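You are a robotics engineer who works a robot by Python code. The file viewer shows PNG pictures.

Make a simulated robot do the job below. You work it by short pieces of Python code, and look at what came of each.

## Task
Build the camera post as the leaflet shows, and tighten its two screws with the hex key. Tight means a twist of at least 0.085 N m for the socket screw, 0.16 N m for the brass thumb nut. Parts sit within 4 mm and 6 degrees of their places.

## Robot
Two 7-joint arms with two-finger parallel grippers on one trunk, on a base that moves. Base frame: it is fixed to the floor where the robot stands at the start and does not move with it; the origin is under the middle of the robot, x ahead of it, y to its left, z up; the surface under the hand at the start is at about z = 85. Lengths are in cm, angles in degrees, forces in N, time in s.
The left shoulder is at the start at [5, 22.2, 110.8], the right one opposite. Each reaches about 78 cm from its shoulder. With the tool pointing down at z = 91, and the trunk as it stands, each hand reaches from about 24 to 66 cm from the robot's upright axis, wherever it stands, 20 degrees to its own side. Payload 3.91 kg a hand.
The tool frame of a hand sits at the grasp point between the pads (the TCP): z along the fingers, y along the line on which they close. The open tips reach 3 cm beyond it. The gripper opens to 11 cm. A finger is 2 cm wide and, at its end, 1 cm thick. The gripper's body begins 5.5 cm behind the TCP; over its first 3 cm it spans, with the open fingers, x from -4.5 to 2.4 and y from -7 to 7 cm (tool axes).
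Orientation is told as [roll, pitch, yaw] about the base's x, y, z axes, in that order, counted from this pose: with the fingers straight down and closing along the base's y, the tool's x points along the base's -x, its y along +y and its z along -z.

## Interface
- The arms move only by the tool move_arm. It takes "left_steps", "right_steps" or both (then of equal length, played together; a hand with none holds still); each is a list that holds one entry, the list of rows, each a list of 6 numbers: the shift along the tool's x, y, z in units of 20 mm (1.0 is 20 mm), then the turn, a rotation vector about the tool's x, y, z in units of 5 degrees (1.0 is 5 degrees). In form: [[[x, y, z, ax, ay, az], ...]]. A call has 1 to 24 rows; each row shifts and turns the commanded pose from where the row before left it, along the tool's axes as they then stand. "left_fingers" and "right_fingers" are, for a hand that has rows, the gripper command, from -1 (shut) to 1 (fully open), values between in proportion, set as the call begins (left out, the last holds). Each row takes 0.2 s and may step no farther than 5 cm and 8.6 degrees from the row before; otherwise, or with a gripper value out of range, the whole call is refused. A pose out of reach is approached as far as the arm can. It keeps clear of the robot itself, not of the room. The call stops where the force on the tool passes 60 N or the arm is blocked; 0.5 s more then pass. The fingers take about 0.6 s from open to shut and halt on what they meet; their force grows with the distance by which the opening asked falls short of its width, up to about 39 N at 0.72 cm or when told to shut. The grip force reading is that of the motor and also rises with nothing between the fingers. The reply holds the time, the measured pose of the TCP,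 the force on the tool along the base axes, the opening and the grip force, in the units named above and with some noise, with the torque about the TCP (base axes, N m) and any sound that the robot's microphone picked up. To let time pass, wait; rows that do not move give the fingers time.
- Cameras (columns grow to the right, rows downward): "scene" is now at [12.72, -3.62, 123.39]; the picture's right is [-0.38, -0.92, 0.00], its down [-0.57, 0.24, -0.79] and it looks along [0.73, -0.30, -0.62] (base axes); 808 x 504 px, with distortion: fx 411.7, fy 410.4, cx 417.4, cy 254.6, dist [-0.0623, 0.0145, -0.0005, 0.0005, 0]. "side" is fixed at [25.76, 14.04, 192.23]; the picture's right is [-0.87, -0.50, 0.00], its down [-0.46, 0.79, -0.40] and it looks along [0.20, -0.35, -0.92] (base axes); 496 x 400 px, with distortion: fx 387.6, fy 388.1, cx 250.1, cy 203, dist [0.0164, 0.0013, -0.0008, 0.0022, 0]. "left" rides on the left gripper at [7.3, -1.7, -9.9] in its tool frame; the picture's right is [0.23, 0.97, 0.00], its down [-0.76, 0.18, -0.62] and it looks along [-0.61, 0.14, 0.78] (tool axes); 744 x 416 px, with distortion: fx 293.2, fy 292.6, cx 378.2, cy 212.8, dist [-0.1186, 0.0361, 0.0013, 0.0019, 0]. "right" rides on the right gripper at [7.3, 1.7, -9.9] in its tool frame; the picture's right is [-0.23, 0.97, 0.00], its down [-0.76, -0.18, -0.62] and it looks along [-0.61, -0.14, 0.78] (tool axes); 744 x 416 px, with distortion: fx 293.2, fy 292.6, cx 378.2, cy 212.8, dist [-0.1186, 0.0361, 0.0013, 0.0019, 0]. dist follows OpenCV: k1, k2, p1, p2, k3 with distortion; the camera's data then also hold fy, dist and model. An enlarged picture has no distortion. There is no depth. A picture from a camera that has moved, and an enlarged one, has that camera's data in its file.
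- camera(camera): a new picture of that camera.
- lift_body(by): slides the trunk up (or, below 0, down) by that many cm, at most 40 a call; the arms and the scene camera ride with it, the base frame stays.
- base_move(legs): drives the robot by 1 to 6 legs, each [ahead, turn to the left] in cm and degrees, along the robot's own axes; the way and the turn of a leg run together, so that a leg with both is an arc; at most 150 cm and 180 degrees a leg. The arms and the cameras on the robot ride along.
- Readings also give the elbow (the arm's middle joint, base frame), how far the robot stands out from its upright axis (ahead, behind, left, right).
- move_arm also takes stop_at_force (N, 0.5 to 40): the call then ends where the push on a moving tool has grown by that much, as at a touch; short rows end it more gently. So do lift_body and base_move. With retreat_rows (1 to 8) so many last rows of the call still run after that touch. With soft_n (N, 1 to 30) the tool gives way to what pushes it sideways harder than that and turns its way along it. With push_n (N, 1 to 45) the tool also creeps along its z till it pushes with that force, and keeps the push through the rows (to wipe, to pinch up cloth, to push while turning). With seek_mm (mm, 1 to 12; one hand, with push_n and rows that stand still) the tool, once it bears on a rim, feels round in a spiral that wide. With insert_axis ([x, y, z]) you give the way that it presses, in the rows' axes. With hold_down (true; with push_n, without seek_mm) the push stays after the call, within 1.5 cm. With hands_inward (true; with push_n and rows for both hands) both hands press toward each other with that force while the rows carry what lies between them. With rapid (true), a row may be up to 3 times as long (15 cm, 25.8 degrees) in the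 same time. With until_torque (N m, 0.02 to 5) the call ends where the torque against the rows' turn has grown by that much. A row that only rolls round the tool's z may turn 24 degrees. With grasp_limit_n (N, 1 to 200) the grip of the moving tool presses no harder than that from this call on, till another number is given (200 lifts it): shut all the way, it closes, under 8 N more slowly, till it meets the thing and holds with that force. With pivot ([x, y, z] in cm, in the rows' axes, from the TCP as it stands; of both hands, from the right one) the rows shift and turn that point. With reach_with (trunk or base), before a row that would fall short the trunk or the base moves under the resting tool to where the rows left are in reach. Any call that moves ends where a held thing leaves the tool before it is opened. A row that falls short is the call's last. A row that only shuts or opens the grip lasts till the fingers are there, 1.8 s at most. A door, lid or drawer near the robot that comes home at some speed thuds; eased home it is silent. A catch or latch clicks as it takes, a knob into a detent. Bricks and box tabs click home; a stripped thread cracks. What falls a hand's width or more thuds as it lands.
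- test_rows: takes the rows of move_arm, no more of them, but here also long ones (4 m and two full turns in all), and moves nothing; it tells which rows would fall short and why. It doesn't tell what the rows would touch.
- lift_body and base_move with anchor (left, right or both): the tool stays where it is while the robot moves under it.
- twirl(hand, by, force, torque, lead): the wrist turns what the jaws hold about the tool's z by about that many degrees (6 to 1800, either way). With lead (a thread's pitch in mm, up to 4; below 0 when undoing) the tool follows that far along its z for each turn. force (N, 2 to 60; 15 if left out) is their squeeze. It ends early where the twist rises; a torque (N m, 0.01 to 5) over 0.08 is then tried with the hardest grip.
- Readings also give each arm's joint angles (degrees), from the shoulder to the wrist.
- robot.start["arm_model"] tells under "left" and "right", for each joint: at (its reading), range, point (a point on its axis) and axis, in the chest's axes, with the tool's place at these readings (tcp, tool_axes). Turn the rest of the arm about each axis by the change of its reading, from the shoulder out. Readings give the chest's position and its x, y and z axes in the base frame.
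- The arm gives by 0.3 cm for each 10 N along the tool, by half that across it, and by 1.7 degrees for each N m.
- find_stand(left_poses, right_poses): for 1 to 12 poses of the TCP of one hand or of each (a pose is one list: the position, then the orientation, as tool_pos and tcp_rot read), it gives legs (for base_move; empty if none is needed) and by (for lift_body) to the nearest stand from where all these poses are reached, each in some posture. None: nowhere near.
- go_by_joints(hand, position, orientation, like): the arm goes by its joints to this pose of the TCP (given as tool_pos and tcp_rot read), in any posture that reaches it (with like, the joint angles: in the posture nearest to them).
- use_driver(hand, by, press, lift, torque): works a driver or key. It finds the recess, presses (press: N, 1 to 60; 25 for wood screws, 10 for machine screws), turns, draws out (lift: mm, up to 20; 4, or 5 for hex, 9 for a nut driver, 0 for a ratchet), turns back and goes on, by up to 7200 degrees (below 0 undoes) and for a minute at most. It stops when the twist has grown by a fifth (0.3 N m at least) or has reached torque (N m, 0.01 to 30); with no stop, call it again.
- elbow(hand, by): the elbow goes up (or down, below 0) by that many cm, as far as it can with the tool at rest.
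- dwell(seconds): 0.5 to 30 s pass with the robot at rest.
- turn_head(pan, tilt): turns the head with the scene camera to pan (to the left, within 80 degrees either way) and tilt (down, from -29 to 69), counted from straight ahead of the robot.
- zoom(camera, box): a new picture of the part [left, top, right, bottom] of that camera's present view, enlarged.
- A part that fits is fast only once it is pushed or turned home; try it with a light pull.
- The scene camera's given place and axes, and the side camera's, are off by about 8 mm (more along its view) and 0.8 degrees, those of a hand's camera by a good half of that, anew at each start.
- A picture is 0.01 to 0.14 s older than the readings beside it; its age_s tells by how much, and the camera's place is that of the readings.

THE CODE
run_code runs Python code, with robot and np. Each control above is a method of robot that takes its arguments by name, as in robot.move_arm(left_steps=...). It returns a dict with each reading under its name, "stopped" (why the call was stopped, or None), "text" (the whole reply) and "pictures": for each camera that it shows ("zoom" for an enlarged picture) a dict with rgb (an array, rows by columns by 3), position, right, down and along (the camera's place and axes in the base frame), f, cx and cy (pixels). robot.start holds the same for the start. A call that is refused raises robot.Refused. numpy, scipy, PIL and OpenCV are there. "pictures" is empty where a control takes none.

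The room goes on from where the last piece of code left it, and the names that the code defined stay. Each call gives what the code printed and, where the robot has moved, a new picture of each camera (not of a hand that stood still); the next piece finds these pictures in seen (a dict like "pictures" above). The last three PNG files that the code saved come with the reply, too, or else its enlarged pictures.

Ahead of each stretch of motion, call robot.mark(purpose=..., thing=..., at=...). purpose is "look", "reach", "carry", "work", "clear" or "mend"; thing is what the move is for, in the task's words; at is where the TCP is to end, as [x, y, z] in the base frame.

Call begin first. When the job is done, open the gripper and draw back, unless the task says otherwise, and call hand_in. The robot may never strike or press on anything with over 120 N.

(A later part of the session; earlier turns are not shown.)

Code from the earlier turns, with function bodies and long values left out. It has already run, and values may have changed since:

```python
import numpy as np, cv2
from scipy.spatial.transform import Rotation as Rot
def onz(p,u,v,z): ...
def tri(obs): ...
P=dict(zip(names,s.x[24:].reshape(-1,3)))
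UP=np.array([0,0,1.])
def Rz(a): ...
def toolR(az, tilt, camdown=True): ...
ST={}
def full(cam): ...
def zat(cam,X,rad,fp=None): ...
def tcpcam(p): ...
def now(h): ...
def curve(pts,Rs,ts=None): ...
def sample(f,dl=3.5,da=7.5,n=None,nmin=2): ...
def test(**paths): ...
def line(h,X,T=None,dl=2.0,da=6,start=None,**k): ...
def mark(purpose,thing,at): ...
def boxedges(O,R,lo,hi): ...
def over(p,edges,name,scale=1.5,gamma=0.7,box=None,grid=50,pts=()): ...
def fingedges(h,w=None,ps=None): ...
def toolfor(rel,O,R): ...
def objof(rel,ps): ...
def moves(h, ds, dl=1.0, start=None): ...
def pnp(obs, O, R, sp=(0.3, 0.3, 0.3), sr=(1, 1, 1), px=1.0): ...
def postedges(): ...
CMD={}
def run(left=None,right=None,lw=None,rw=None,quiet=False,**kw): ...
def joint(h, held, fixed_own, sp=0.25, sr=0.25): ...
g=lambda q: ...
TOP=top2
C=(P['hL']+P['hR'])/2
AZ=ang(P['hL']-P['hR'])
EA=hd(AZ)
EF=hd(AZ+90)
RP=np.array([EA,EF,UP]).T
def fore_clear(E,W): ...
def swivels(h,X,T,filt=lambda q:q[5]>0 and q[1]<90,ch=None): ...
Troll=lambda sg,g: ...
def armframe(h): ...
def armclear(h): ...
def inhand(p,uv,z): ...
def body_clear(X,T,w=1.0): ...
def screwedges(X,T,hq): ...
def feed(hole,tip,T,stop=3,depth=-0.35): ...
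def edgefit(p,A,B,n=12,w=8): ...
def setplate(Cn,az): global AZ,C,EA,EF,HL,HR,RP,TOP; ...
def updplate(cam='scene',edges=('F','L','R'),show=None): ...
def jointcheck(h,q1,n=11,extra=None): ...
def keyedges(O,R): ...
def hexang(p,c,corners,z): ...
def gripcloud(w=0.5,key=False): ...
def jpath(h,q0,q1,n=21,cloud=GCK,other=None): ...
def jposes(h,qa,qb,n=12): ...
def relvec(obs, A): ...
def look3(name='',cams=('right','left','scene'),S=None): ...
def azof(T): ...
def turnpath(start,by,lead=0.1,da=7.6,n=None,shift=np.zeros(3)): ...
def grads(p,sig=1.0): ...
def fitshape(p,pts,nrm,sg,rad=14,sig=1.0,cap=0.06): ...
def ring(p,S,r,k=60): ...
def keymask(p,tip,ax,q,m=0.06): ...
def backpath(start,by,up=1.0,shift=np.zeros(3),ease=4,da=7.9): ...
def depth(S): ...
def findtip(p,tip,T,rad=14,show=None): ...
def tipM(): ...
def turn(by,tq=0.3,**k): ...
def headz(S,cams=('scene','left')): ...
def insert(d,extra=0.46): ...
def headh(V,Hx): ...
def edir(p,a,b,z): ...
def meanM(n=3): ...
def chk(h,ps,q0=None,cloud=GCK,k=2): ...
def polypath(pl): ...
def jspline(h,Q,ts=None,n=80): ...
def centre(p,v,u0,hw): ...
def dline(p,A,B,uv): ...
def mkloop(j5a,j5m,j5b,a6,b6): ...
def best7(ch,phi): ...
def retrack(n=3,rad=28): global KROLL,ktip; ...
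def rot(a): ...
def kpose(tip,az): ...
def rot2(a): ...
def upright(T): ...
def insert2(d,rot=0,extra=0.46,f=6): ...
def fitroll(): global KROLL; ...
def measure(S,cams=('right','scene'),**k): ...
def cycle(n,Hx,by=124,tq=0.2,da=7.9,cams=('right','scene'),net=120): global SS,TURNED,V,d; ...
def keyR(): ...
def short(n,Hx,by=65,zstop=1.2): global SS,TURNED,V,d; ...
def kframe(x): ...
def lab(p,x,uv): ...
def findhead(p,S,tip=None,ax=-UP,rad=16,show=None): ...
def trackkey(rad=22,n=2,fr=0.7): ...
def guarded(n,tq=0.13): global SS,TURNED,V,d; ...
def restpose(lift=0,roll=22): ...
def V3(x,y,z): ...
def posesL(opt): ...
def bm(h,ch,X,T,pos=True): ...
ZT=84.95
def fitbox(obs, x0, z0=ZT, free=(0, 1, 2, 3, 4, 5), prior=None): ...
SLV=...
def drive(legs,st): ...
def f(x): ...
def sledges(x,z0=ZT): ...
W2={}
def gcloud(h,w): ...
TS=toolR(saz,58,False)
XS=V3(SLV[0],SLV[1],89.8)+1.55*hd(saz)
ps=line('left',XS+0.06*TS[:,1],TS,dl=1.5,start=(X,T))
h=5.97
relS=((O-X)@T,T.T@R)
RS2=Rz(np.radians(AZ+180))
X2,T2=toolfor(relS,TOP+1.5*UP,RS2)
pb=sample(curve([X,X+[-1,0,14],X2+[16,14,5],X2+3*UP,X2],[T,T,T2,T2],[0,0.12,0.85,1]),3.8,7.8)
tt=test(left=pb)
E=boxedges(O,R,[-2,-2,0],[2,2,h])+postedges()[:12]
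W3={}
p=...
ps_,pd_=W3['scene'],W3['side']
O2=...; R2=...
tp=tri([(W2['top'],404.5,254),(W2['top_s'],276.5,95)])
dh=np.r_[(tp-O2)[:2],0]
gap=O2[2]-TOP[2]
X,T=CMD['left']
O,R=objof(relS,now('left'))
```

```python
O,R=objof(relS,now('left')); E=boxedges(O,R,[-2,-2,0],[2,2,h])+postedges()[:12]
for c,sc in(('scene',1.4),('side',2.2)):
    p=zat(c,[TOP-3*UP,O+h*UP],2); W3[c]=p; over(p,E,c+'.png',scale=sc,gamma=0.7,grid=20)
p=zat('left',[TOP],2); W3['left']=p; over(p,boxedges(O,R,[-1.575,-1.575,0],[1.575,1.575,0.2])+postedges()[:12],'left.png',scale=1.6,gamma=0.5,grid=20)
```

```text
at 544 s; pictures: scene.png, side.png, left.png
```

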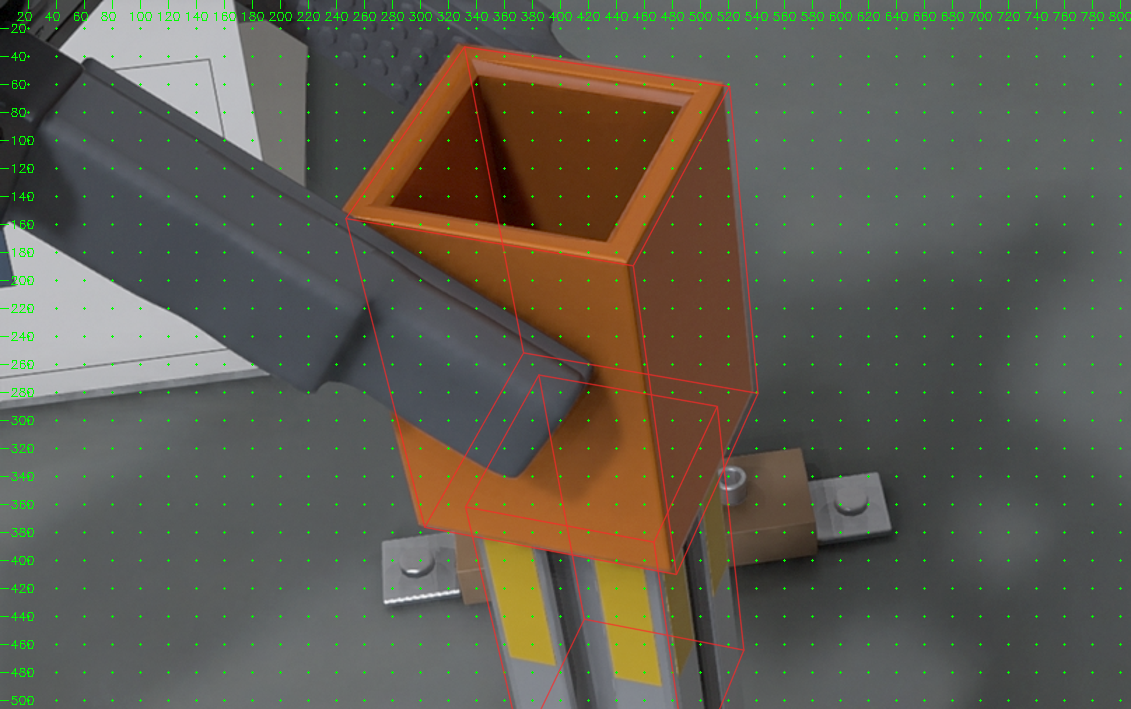

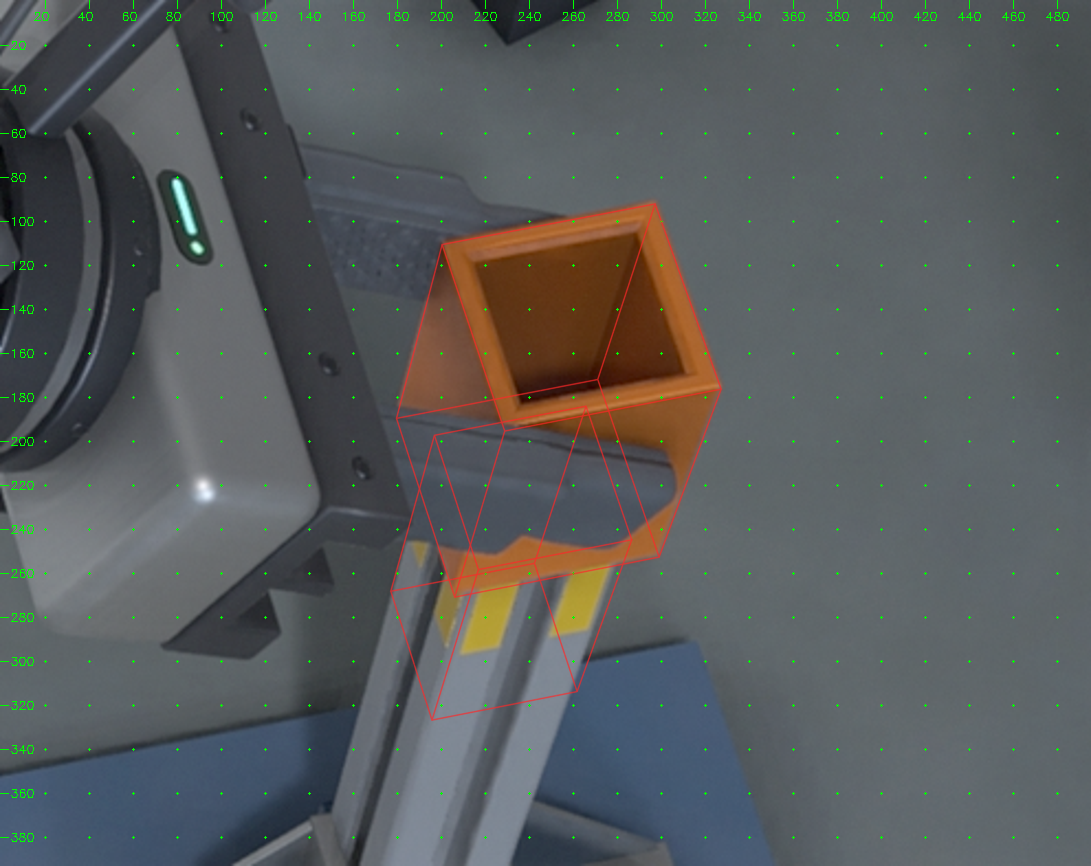

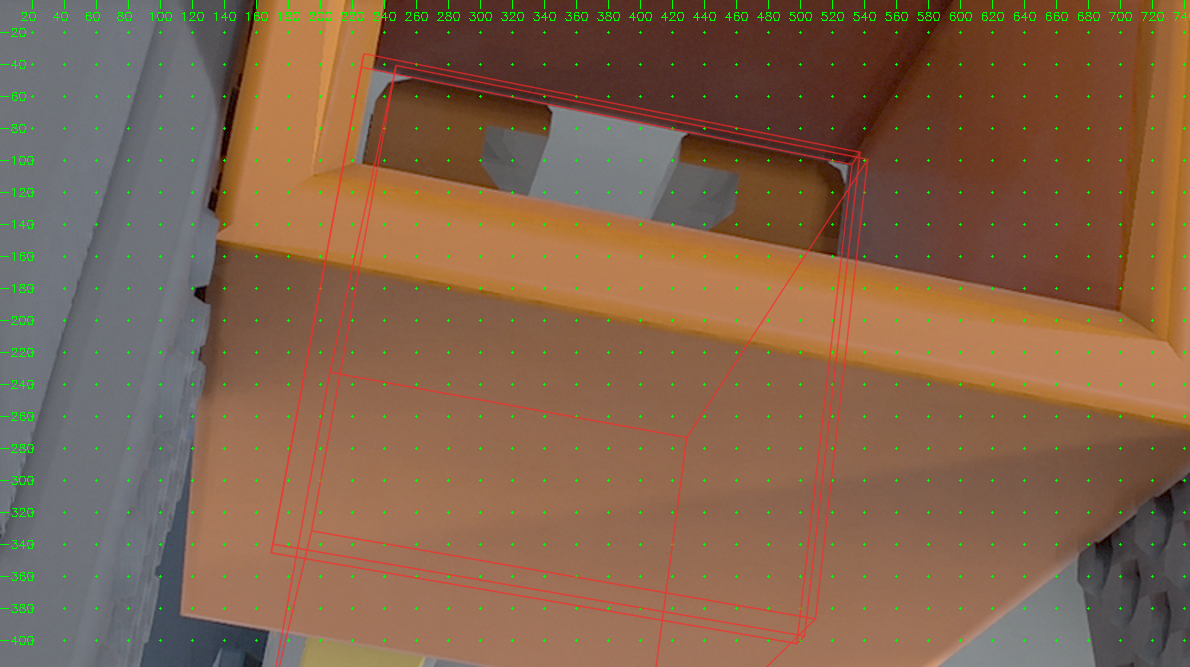

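```python
X,T=CMD['left']
r=run(left=moves('left',[-0.1*EA+0.02*EF+0.03*UP]+[-0.2*UP]*4+[-0.5*UP]*3,dl=1.2,start=(X,T)),stop_at_force=5)
O,R=objof(relS,now('left')); print((O-TOP)@RP,np.array(ST['left_wrist_force'])@RP)
p=zat('left',[TOP],2.5); over(p,[],'left.png',scale=1.6,gamma=0.5,grid=20)
```

```text
t 545.1 stopped stopped in row 4 (left hand): the force on the tool changed by as much as was asked; the commanded pose now lies on the row's line, as far along as the tool got
  left [36.38, -36.87, 112.48] [-0.3, 57.8, 41.6] F [0.2, 0.4, -1.5] M [0.08, 0.03, 0.02] open 3.96 23.6 q [71.6, 33.1, -63.0, 98.2, -55.8, 74.4, -56.2]
   ["left joints allow a turn about the tool's z of: [120.0, -290.0]", "stopped in row 4 (left hand): the force on the tool changed by as much as was asked; the commanded pose now lies on the row's line, as far along as the tool got"]
[-0.21 -0.05 -0.14] [ 0.42  0.16 -1.5 ]
at 545 s; pictures: scene, side, left.png
```

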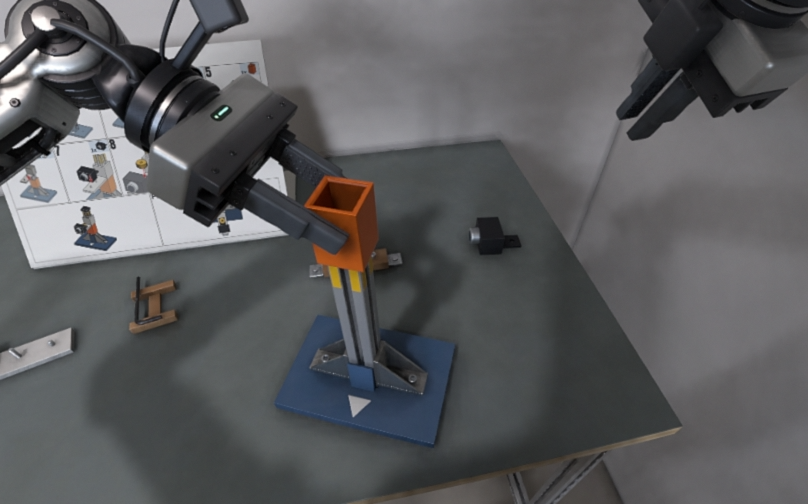

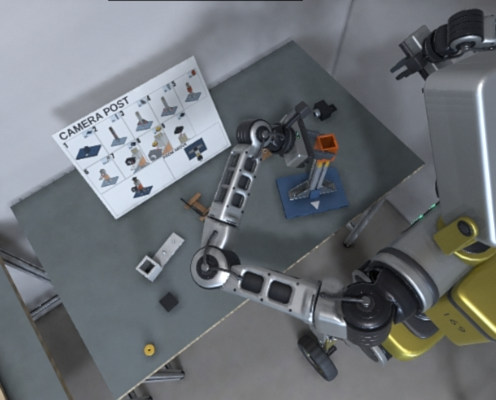

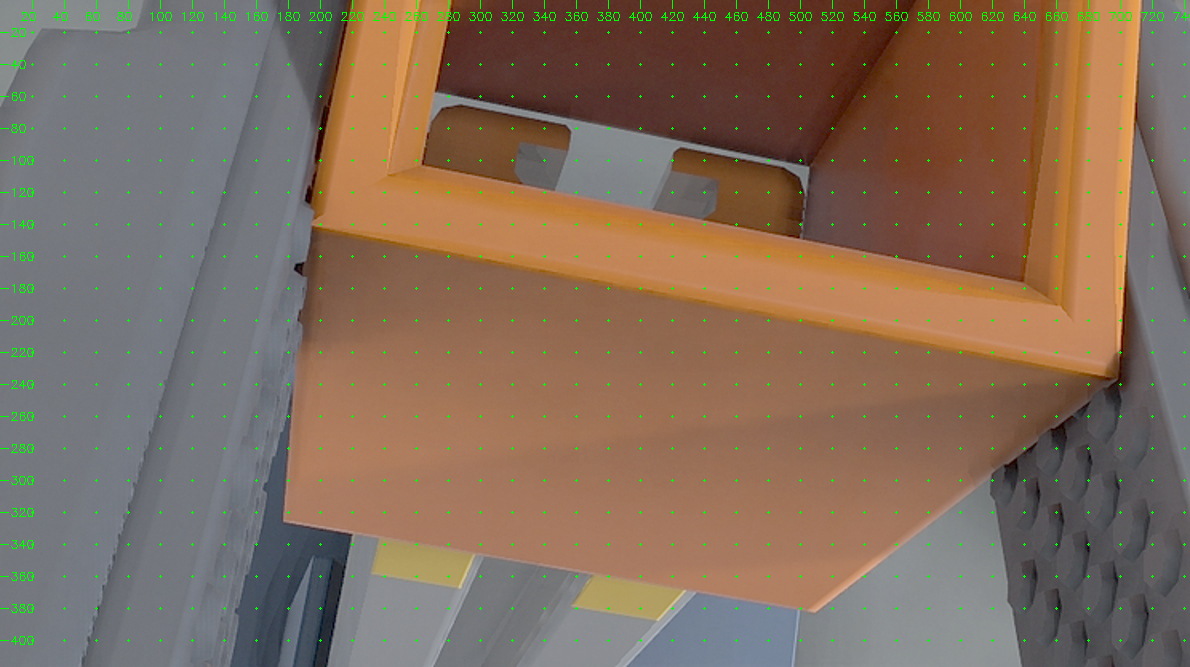

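```python
import inspect
print(CMD['left'])
print(now('left'))
print(objof(relS,now('left')), TOP, C, EA, EF)
pz=zat('left',[TOP],2.5)
```

```text
(array([ 36.26, -36.85, 112.48]), array([[-0.4 , -0.67, -0.63],
       [-0.35,  0.74, -0.57],
       [ 0.85, -0.  , -0.53]]))
(array([ 36.26, -36.85, 112.48]), array([[-0.4 , -0.67, -0.63],
       [-0.35,  0.74, -0.57],
       [ 0.85, -0.  , -0.53]]))
(array([ 34.94, -38.02, 107.55]), array([[-0.75,  0.67, -0.  ],
       [-0.67, -0.75,  0.  ],
       [-0.  ,  0.  ,  1.  ]])) [ 35.06 -37.85 107.69] [ 35.06 -37.86  86.45] [0.75 0.67 0.  ] [-0.67  0.75  0.  ]
at 545 s; pictures: 1906_zoom.png
```

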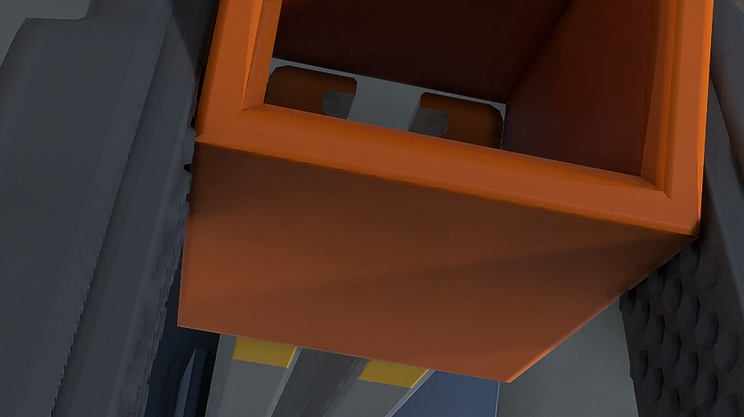

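```python
pr=zat('right',[TOP],3.0)
ps=zat('scene',[TOP],3.0)
pd=zat('side',[TOP],4.0)
print(ST.keys() if hasattr(ST,'keys') else ST)
```

```text
dict_keys(['stopped', 'text', 'time', 'left_tool_pos', 'left_tcp_rot', 'left_wrist_force', 'left_ft_torque', 'left_opening', 'left_grasp_force', 'left_joint angles', 'left_elbow', 'right_tool_pos', 'right_tcp_rot', 'right_wrist_force', 'right_ft_torque', 'right_opening', 'right_grasp_force', 'right_joint angles', 'right_elbow', 'trunk travel left (down, up)', 'robot x, y, heading', 'stands out', 'chest position', 'chest axes', 'head pan, tilt', 'arm_model', 'cut short', "left joints allow a turn about the tool's z of", 'left_mean force', 'right_mean force', 'stopped in row 9 (left hand)', 'stopped in row 8 (left hand)', "right joints allow a turn about the tool's z of", 'stopped in row 6 (right hand)', 'stopped in row 11 (right hand)', 'stopped in row 24 (right hand)', 'stopped in row 5 (right hand)', 'stopped in row 3 (right hand)', 'stopped in row 6 (left hand)', 'stopped in row 4 (left hand)'])
at 545 s; pictures: 1908_zoom.png, 1910_zoom.png, 1912_zoom.png
```

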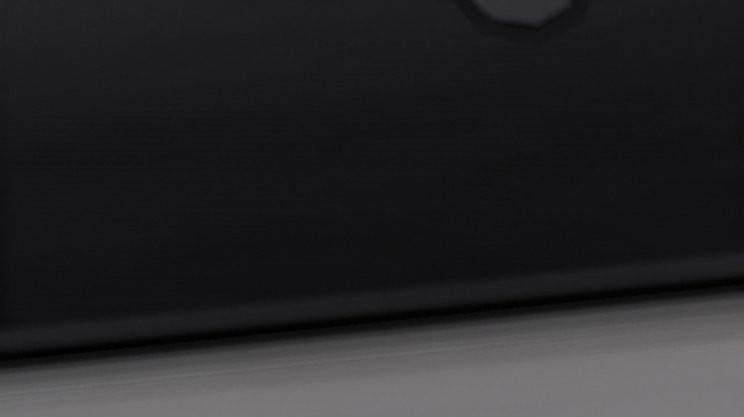

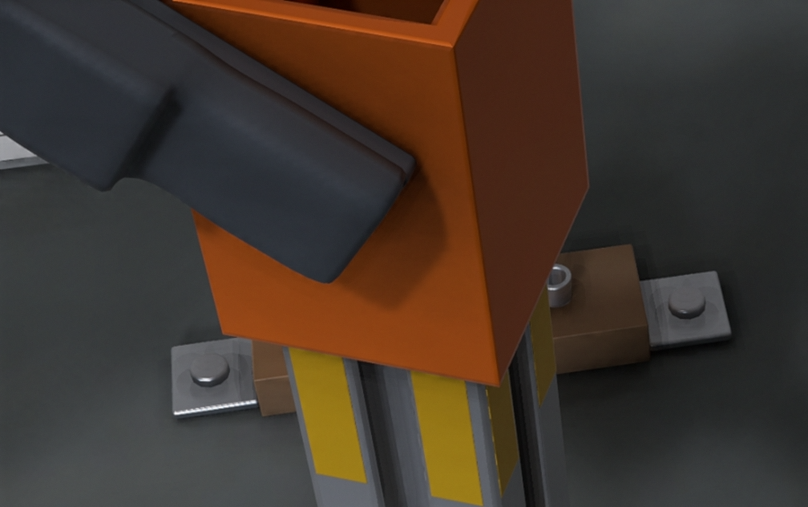

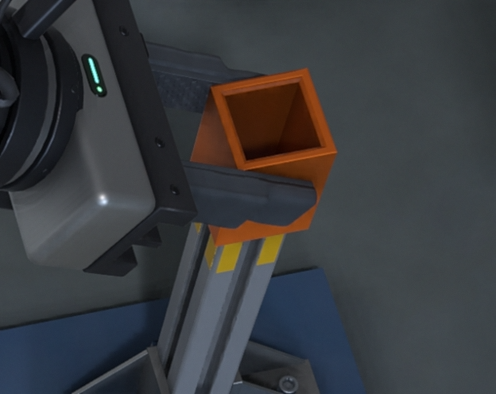

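```python
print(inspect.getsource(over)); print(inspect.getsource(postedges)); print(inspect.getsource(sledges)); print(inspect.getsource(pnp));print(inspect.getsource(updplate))
O,R=objof(relS,now('left'))
over(ps,postedges()+sledges(O,R),'a.png',2,0.8)
over(pz,postedges()+sledges(O,R),'b.png',2,0.7)
print(ST['left_wrist_force'],ST['left_ft_torque'])
```

```text
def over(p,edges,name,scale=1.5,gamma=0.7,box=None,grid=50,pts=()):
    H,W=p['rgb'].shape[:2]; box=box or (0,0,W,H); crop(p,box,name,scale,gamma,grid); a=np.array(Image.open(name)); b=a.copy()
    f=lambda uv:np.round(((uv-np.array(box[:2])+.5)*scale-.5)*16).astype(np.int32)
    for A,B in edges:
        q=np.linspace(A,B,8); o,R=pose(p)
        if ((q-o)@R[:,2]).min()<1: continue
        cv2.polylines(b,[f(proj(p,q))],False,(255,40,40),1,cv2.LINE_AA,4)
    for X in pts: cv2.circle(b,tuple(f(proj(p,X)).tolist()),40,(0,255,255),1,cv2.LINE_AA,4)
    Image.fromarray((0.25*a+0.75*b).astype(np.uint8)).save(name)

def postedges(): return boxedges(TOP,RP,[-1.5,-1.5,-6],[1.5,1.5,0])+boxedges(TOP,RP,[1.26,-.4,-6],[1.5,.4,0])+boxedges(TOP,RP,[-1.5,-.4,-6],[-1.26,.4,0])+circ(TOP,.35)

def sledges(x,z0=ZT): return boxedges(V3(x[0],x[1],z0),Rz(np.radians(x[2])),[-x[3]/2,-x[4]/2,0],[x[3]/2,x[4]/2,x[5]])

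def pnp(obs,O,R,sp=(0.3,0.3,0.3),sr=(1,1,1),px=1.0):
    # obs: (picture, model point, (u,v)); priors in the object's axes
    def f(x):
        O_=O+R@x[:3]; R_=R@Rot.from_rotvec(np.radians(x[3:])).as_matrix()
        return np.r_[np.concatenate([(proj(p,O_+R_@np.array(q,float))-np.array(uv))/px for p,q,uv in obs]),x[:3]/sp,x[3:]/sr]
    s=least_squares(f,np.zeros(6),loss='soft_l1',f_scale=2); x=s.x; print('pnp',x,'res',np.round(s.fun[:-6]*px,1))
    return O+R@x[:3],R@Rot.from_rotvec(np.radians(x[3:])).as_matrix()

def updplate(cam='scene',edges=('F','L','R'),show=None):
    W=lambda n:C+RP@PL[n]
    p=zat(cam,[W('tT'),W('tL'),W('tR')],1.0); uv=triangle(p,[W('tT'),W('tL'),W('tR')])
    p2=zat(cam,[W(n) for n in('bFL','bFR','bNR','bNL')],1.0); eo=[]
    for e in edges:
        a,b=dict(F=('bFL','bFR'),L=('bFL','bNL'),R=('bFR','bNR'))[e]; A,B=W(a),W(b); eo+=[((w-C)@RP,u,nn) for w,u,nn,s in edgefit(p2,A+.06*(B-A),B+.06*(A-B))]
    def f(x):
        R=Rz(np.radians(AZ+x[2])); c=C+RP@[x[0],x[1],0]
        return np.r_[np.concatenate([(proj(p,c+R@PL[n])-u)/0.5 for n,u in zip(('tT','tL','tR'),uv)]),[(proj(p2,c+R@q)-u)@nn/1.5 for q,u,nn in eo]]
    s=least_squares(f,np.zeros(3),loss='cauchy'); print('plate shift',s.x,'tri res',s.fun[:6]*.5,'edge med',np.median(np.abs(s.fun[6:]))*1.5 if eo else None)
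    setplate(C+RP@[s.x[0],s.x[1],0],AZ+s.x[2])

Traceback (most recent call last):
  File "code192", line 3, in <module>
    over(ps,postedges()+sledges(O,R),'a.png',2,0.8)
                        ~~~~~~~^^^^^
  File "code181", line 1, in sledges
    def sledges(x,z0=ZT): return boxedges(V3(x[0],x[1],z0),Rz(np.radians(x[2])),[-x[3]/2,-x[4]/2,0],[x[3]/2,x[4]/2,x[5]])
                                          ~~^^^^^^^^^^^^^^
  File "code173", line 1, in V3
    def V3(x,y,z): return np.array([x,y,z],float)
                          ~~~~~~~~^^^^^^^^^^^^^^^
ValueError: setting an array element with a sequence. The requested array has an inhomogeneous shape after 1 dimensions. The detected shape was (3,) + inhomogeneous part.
at 545 s; pictures: none, as the robot has not moved
```

```python
O,R=objof(relS,now('left'))
sle=lambda O,R: boxedges(O,R,[-2,-2,0],[2,2,5.97])+boxedges(O,R,[-1.575,-1.575,0.15],[1.575,1.575,5.8])
over(ps,postedges()+sle(O,R),'a.png',2,0.8)
over(pz,postedges()+sle(O,R),'b.png',2,0.7)
print(ST['left_wrist_force'],ST['left_ft_torque'], (O-TOP)@RP)
```

```text
[0.2, 0.4, -1.5] [0.08, 0.03, 0.02] [-0.21 -0.05 -0.14]
at 545 s; pictures: a.png, b.png
```

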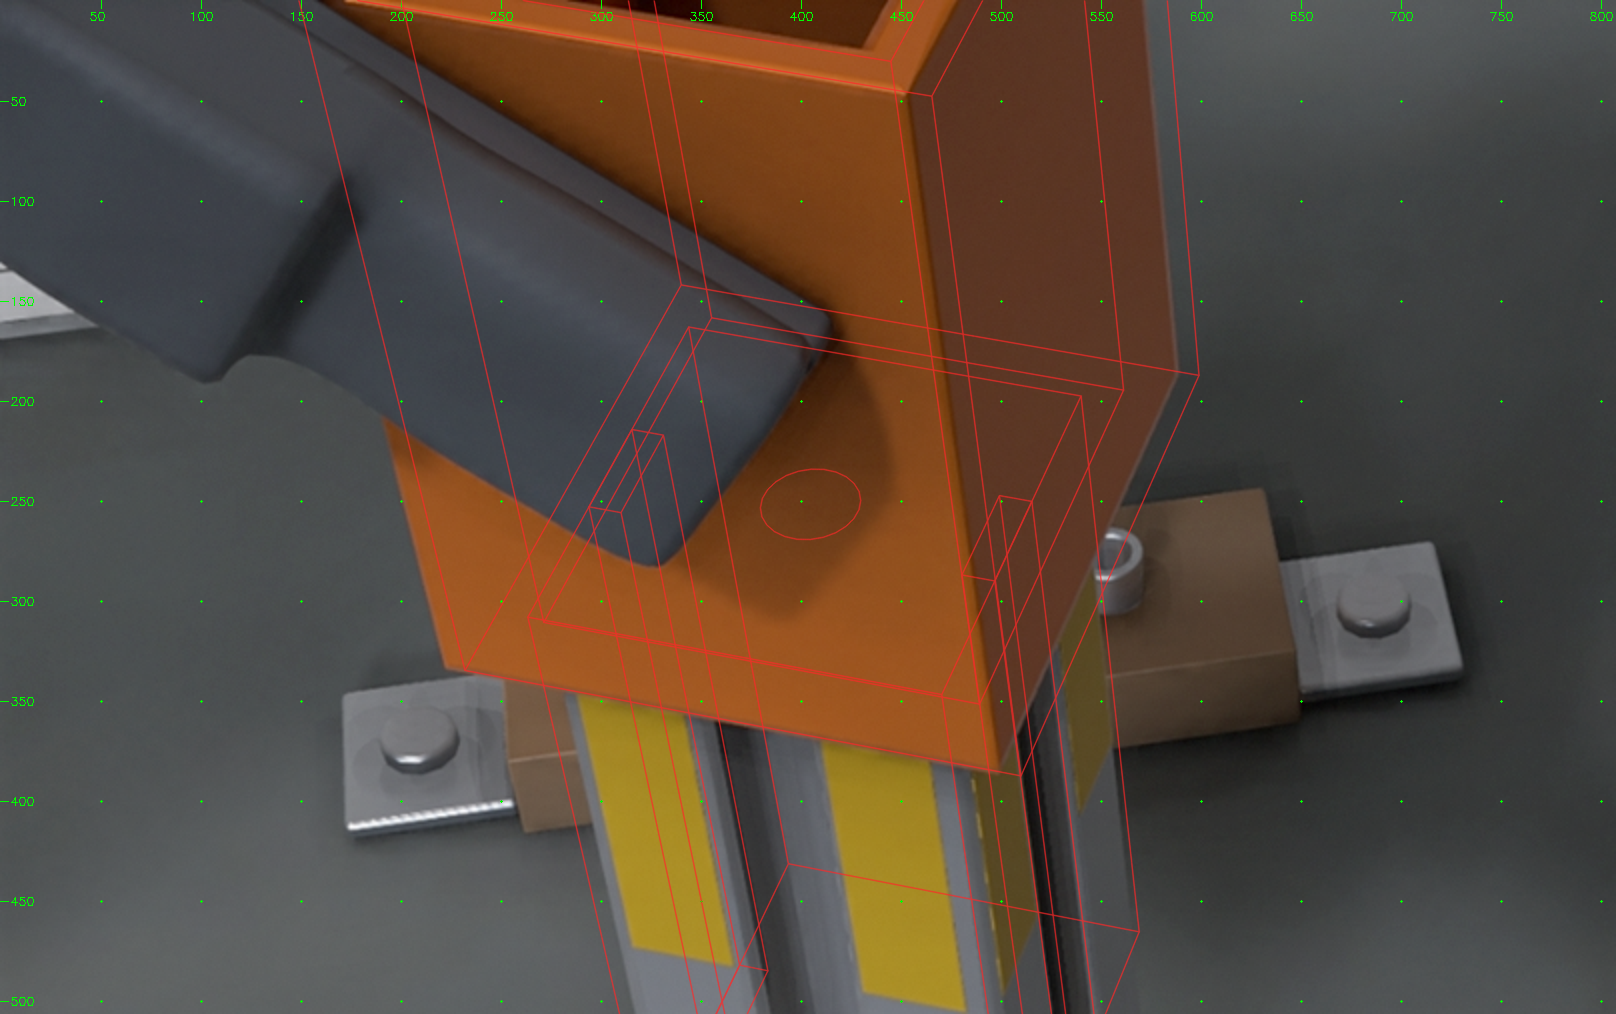

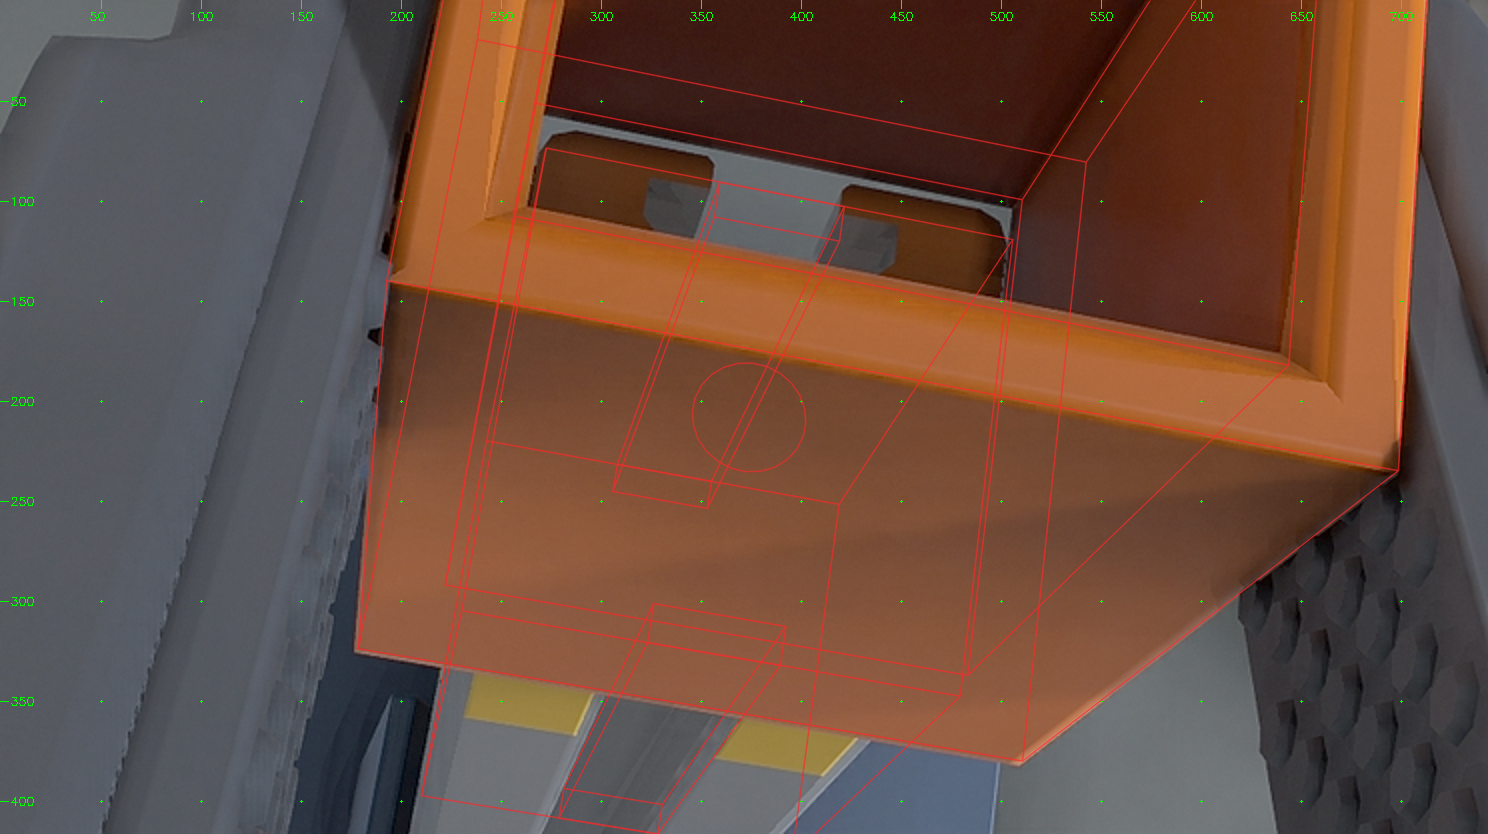

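```python
X,T=now('left')
mark('carry','orange sleeve',toolfor(relS,C+5.6*UP,RS2)[0])
r=run(left=moves('left',[0.04*EA-0.15*UP,-0.6*UP],0.15)+moves('left',[-1.2*UP],0.3,start=(X+0.04*EA-0.75*UP,T))[1:],stop_at_force=10)
O,R=objof(relS,now('left')); print((O-TOP)@RP)
pz=zat('left',[TOP],2.5); ps=zat('scene',[TOP],3.0)
```

```text
t 547.4 stopped None
  left [36.48, -36.95, 110.62] [-0.2, 58.0, 41.7] F [-0.3, 1.3, -0.3] M [0.05, 0.03, 0.03] open 3.96 23.1 q [69.5, 33.3, -63.8, 98.0, -57.0, 73.6, -58.2]
   ["left joints allow a turn about the tool's z of: [120.0, -290.0]"]
   actual-cmd [-0.02 -0.05 -0.07] [0.11 0.04 0.02]
[-0.19 -0.08 -2.16]
at 547 s; pictures: scene, left, side, 1921_zoom.png, 1923_zoom.png
```

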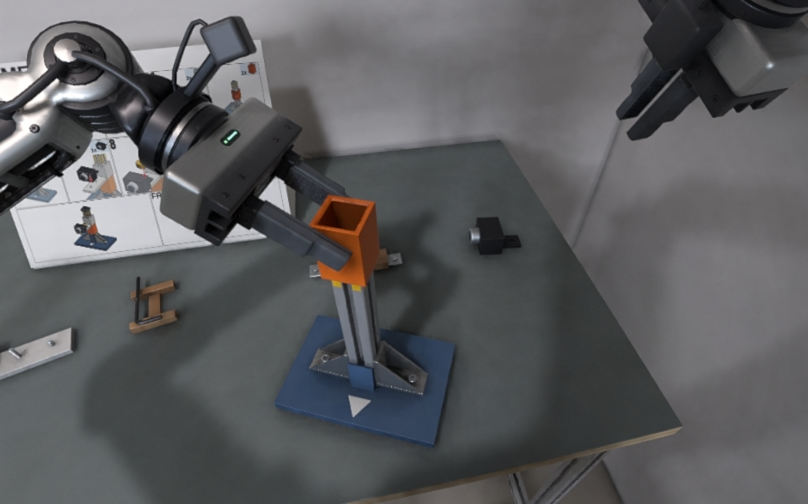

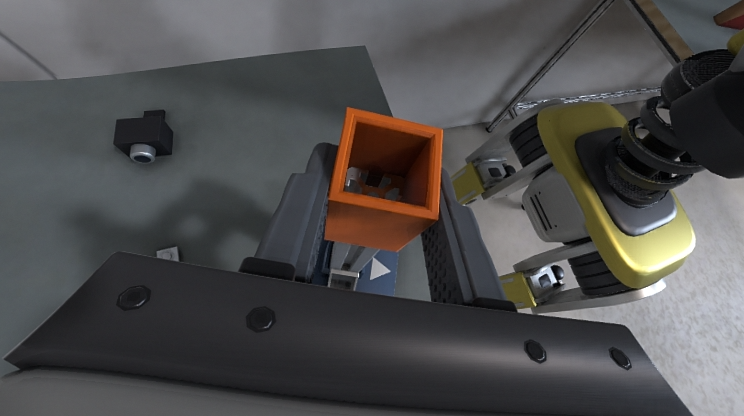

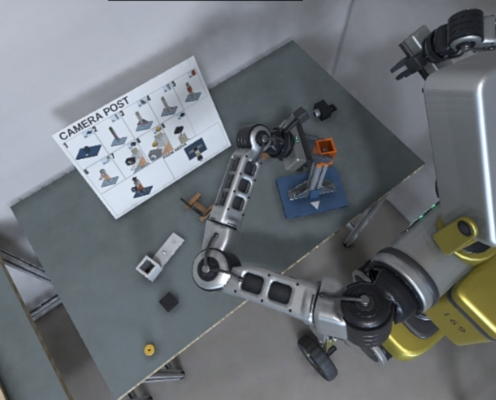

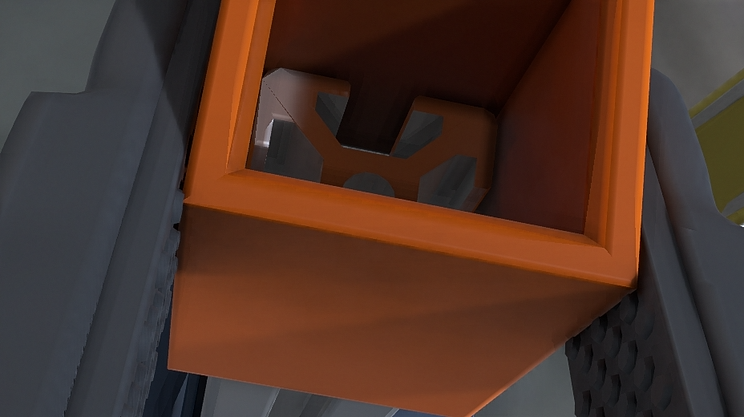

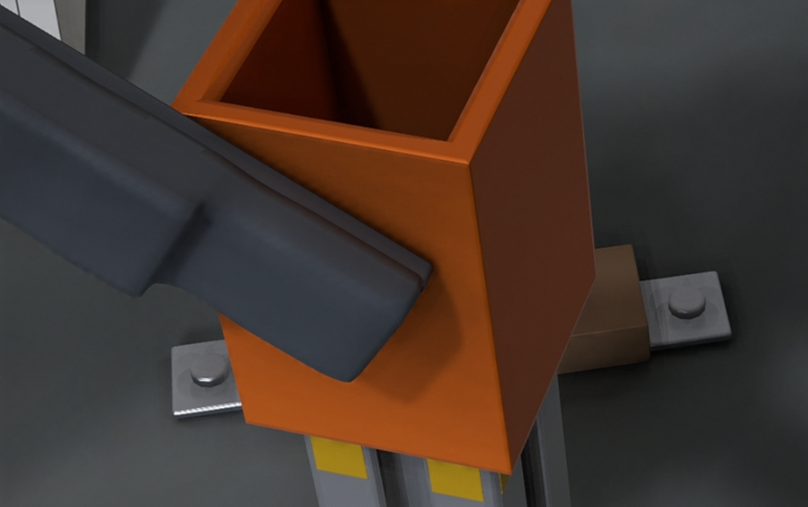

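```python
X,T=CMD['left']
O,R=objof(relS,now('left'))
dz=O[2]-(C[2]+5.6)
print(dz)
pa=moves('left',[0.05*EF+0.02*EA-1.0*UP],0.5,start=(X,T))
pa+=moves('left',[0.03*EA-(dz-1.0-0.9)*UP],1.0,start=pa[-1])[1:]
pa+=moves('left',[-1.3*UP],0.2,start=pa[-1])[1:]
print(len(pa))
r=run(left=pa,stop_at_force=7)
O,R=objof(relS,now('left')); print((O-C)@RP)
ps=zat('scene',[C+7*UP],5.0)
```

```text
13.483016773828382
23
t 554.7 stopped stopped in row 22 (left hand): the force on the tool changed by as much as was asked; the commanded pose now lies on the row's line, as far along as the tool got
  left [36.34, -36.8, 97.01] [-0.1, 57.9, 41.9] F [-3.0, 1.6, 1.2] M [0.09, 0.08, 0.0] open 3.96 23.4 q [55.7, 32.1, -68.7, 91.3, -64.1, 68.7, -73.4]
   ["left joints allow a turn about the tool's z of: [100.0, -300.0]", "stopped in row 22 (left hand): the force on the tool changed by as much as was asked; the commanded pose now lies on the row's line, as far along as the tool got"]
[-0.09 -0.03  5.65]
at 555 s; pictures: scene, left, side, 1930_zoom.png
```

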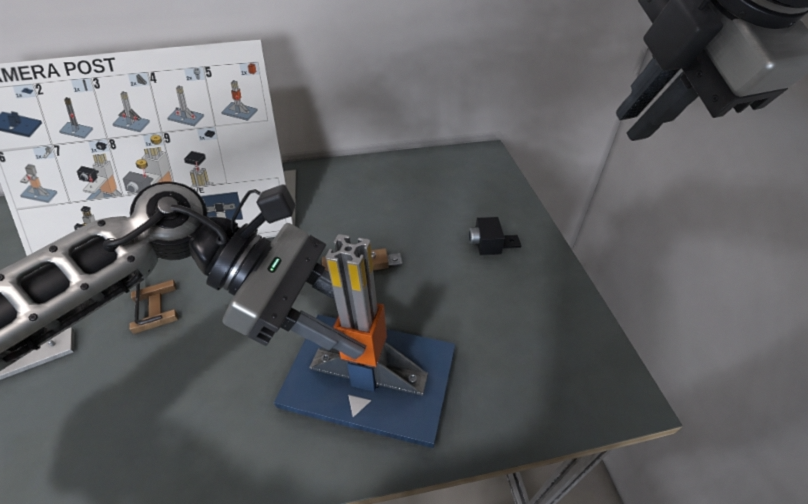

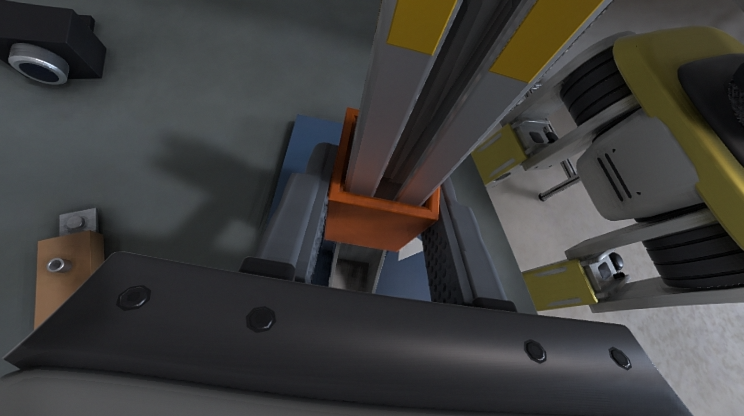

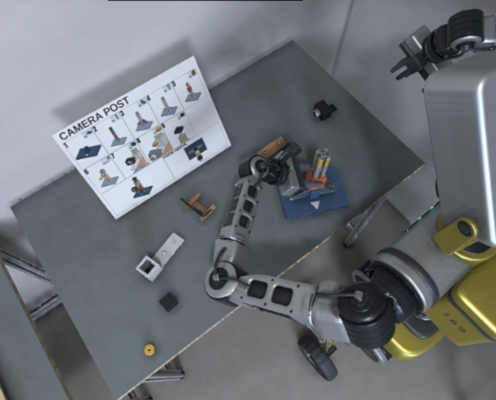

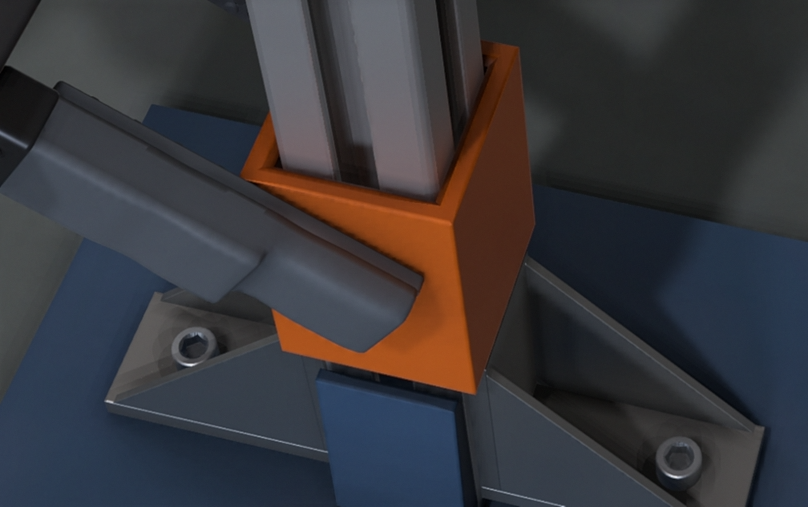

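```python
print({k:v for k,v in P.items()})
pa_=zat('side',[V3(63,0,87)],9)
```

```text
{'bFL': array([ 46.48, -36.37,  86.45]), 'bFR': array([ 32.39, -48.99,  86.45]), 'bNR': array([ 23.71, -39.3 ,  86.45]), 'bNL': array([ 37.83, -26.65,  86.45]), 'hL': array([ 39.22, -34.17,  86.45]), 'hR': array([ 31.03, -41.51,  86.45]), 'tT': array([ 31.25, -33.53,  86.46]), 'tL': array([ 33.9 , -34.38,  86.46]), 'tR': array([ 31.82, -36.24,  86.46]), 'sL': array([ 54.05, -43.07,  87.53]), 'sR': array([ 51.82, -48.23,  87.52]), 'kFL': array([ 56.2 , -41.61,  86.26]), 'kFR': array([ 52.31, -50.81,  86.26]), 'kNL': array([ 53.53, -40.46,  86.25]), 'kNR': array([ 49.62, -49.62,  86.26]), 'gRh': array([ 30.85, -61.74,  85.35]), 'gLh': array([68.84, 15.99, 85.35]), 'cFL': array([65.85,  7.53, 89.78]), 'cFR': array([65.45,  3.16, 89.78]), 'cNR': array([61.07,  3.54, 89.78]), 'cNL': array([61.47,  7.91, 89.78]), 'pin': array([62.44, -4.46, 86.34]), 'stud': array([62.28, -0.48, 88.49]), 'shF': array([64.31, -6.77, 85.55]), 'shN': array([60.33, -6.45, 85.59]), 'nut': array([51.56, 22.57, 86.2 ]), 'capFL': array([56.48, 11.52, 86.01]), 'capNL': array([52.82, 12.44, 86.11]), 'capFR': array([55.39,  7.92, 86.1 ]), 'capNR': array([51.84,  8.96, 86.64]), 'pYF': array([ 43.61, -14.48,  87.79]), 'pYN': array([ 40.61, -14.02,  88.82]), 'pPF': array([45.61,  7.51, 87.79]), 'pPN': array([42.78,  7.68, 87.8 ]), 'keyL': array([ 68.22, -17.03,  86.48]), 'keyS': array([ 58.51, -18.57,  86.44]), 'key5': array([ 63.66, -16.18,  86.54])}
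at 555 s; pictures: 1933_zoom.png
```

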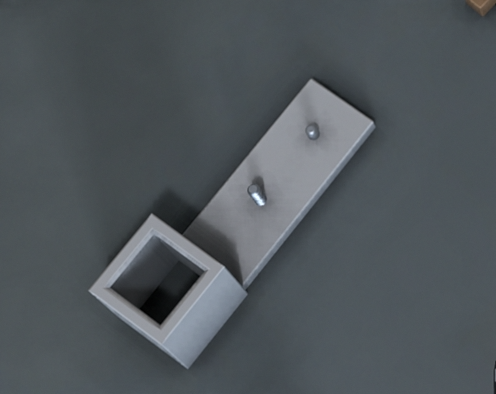

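```python
fs=full('scene'); fd=full('side')
print('leaflet bottom', onz(fd,118,219,ZT), onz(fd,232,150,ZT))
print('leaflet top R', tri([(fs,261,41),(fd,193,57)]))
cc=np.mean([P[k] for k in('cFL','cFR','cNR','cNL')],0); print(cc)
X0,T0=now('left')
TA=toolR(-5.4,0); XA=V3(cc[0],cc[1],ZT+5+1.0)
pre=XA+6.5*UP
Tm=toolR(-5.4-70,10)
pth=sample(curve([X0,X0-12*T0[:,2],V3(58,-14,108),pre+7*UP,pre],[T0,T0,TA,TA],[0,0.12,0.9,1]),3.0,7.5)
print(len(pth)); o,q=chk('left',pth,cloud=gcloud('left',7),k=2)
print(test(left=pth))
```

```text
leaflet bottom [81.15 -2.24 84.95] [ 63.83 -39.26  84.95]
leaflet top R [ 78.76 -46.27 111.09]
[63.46  5.54 89.78]
24
   0 [ 56  32 -69  91 -64  69 -73] err 0.0 tcp [ 36. -37.  97.] E [ 39.   1. 107.] post 3.1 fore 16.2 zmin 94.6
   2 [ 58  36 -66  90 -61  74 -75] err 0.0 tcp [ 39. -34.  99.] E [ 39.   3. 108.] post 3.3 fore 20.1 zmin 96.6
   4 [ 60  43 -65  92 -59  74 -68] err 0.0 tcp [ 42. -31. 101.] E [ 39.   6. 110.] post 6.1 fore 24.8 zmin 98.1
   6 [ 62  50 -64  94 -60  73 -56] err 0.0 tcp [ 46. -27. 102.] E [ 39.  10. 113.] post 9.9 fore 29.3 zmin 99.0
   8 [ 65  57 -65  95 -61  74 -45] err 0.0 tcp [ 49. -22. 104.] E [ 37.  13. 115.] post 14.5 fore 33.8 zmin 99.7
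   10 [ 68  63 -66  93 -64  75 -35] err 0.0 tcp [ 52. -18. 104.] E [ 36.  15. 116.] post 19.4 fore 38.1 zmin 100.0
   12 [ 71  66 -67  91 -68  78 -25] err 0.0 tcp [ 55. -13. 105.] E [ 35.  16. 118.] post 24.6 fore 41.9 zmin 100.2
   14 [ 74  68 -68  87 -73  81 -16] err 0.0 tcp [ 58.  -8. 104.] E [ 35.  17. 118.] post 29.8 fore 45.1 zmin 100.0
   16 [ 76  69 -70  82 -79  84  -7] err 0.0 tcp [ 60.  -4. 104.] E [ 35.  17. 119.] post 34.8 fore 47.5 zmin 99.6
   18 [ 78  69 -72  78 -85  87   2] err 0.0 tcp [ 61.  -0. 103.] E [ 35.  17. 119.] post 38.9 fore 48.9 zmin 98.9
   20 [ 78  67 -75  73 -91  89  12] err 0.0 tcp [ 63.   3. 101.] E [ 36.  16. 119.] post 41.8 fore 49.3 zmin 97.9
   22 [ 77  65 -77  67 -95  89  18] err 0.0 tcp [63.  5. 99.] E [ 36.  15. 118.] post 43.9 fore 49.3 zmin 95.7
   23 [ 76  64 -78  66 -95  87  18] err 0.0 tcp [63.  6. 97.] E [ 36.  15. 118.] post 44.1 fore 49.2 zmin 94.5
every row is in reach
at 555 s; pictures: scene, side
```

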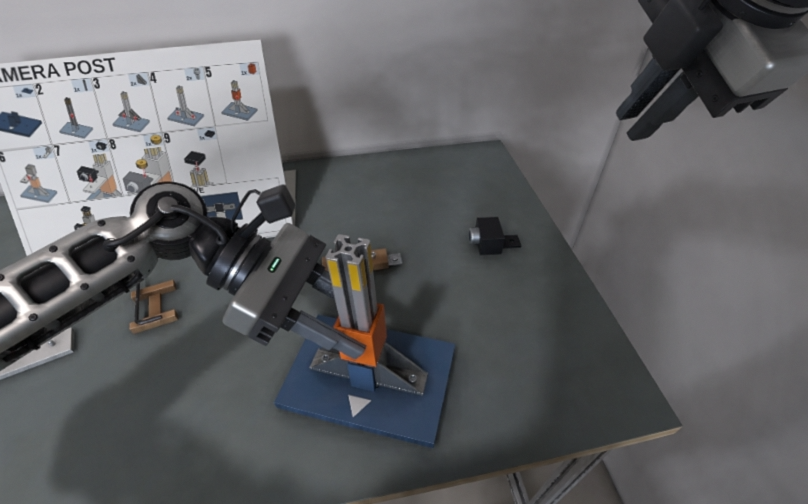

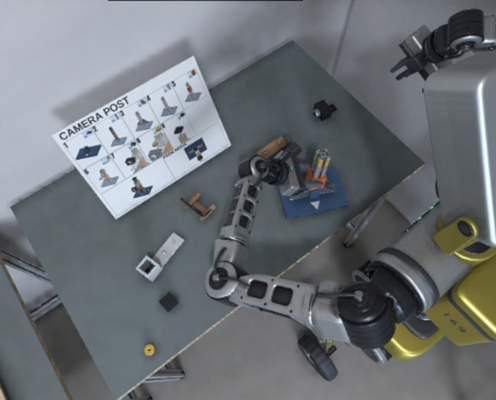

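```python
mark('clear','orange sleeve',X0-5*T0[:,2])
r=run(left=[[0.]*6]*2,lw=7.0,quiet=True)
mark('reach','grey arm',XA)
r=run(left=pth)
pl=zat('left',[cc,P['pin']],4)
over(pl,boxedges(V3(cc[0],cc[1],ZT),Rz(np.radians(-95.4)),[-2.2,-2.2,0],[2.2,2.2,5]),'a.png',2,0.8)
```

```text
t 560.6 stopped None
  left [63.76, 5.25, 97.42] [0.2, -0.1, 174.3] F [0.2, -0.6, -0.6] M [-0.02, -0.01, 0.01] open 6.94 0.0 q [74.1, 63.5, -75.0, 65.7, -96.5, 87.7, 17.4]
   ["left joints allow a turn about the tool's z of: [190.0, -150.0]"]
   actual-cmd [-0.   -0.32 -0.13] [-0.16  0.16 -0.24]
at 561 s; pictures: scene, left, side, a.png
```

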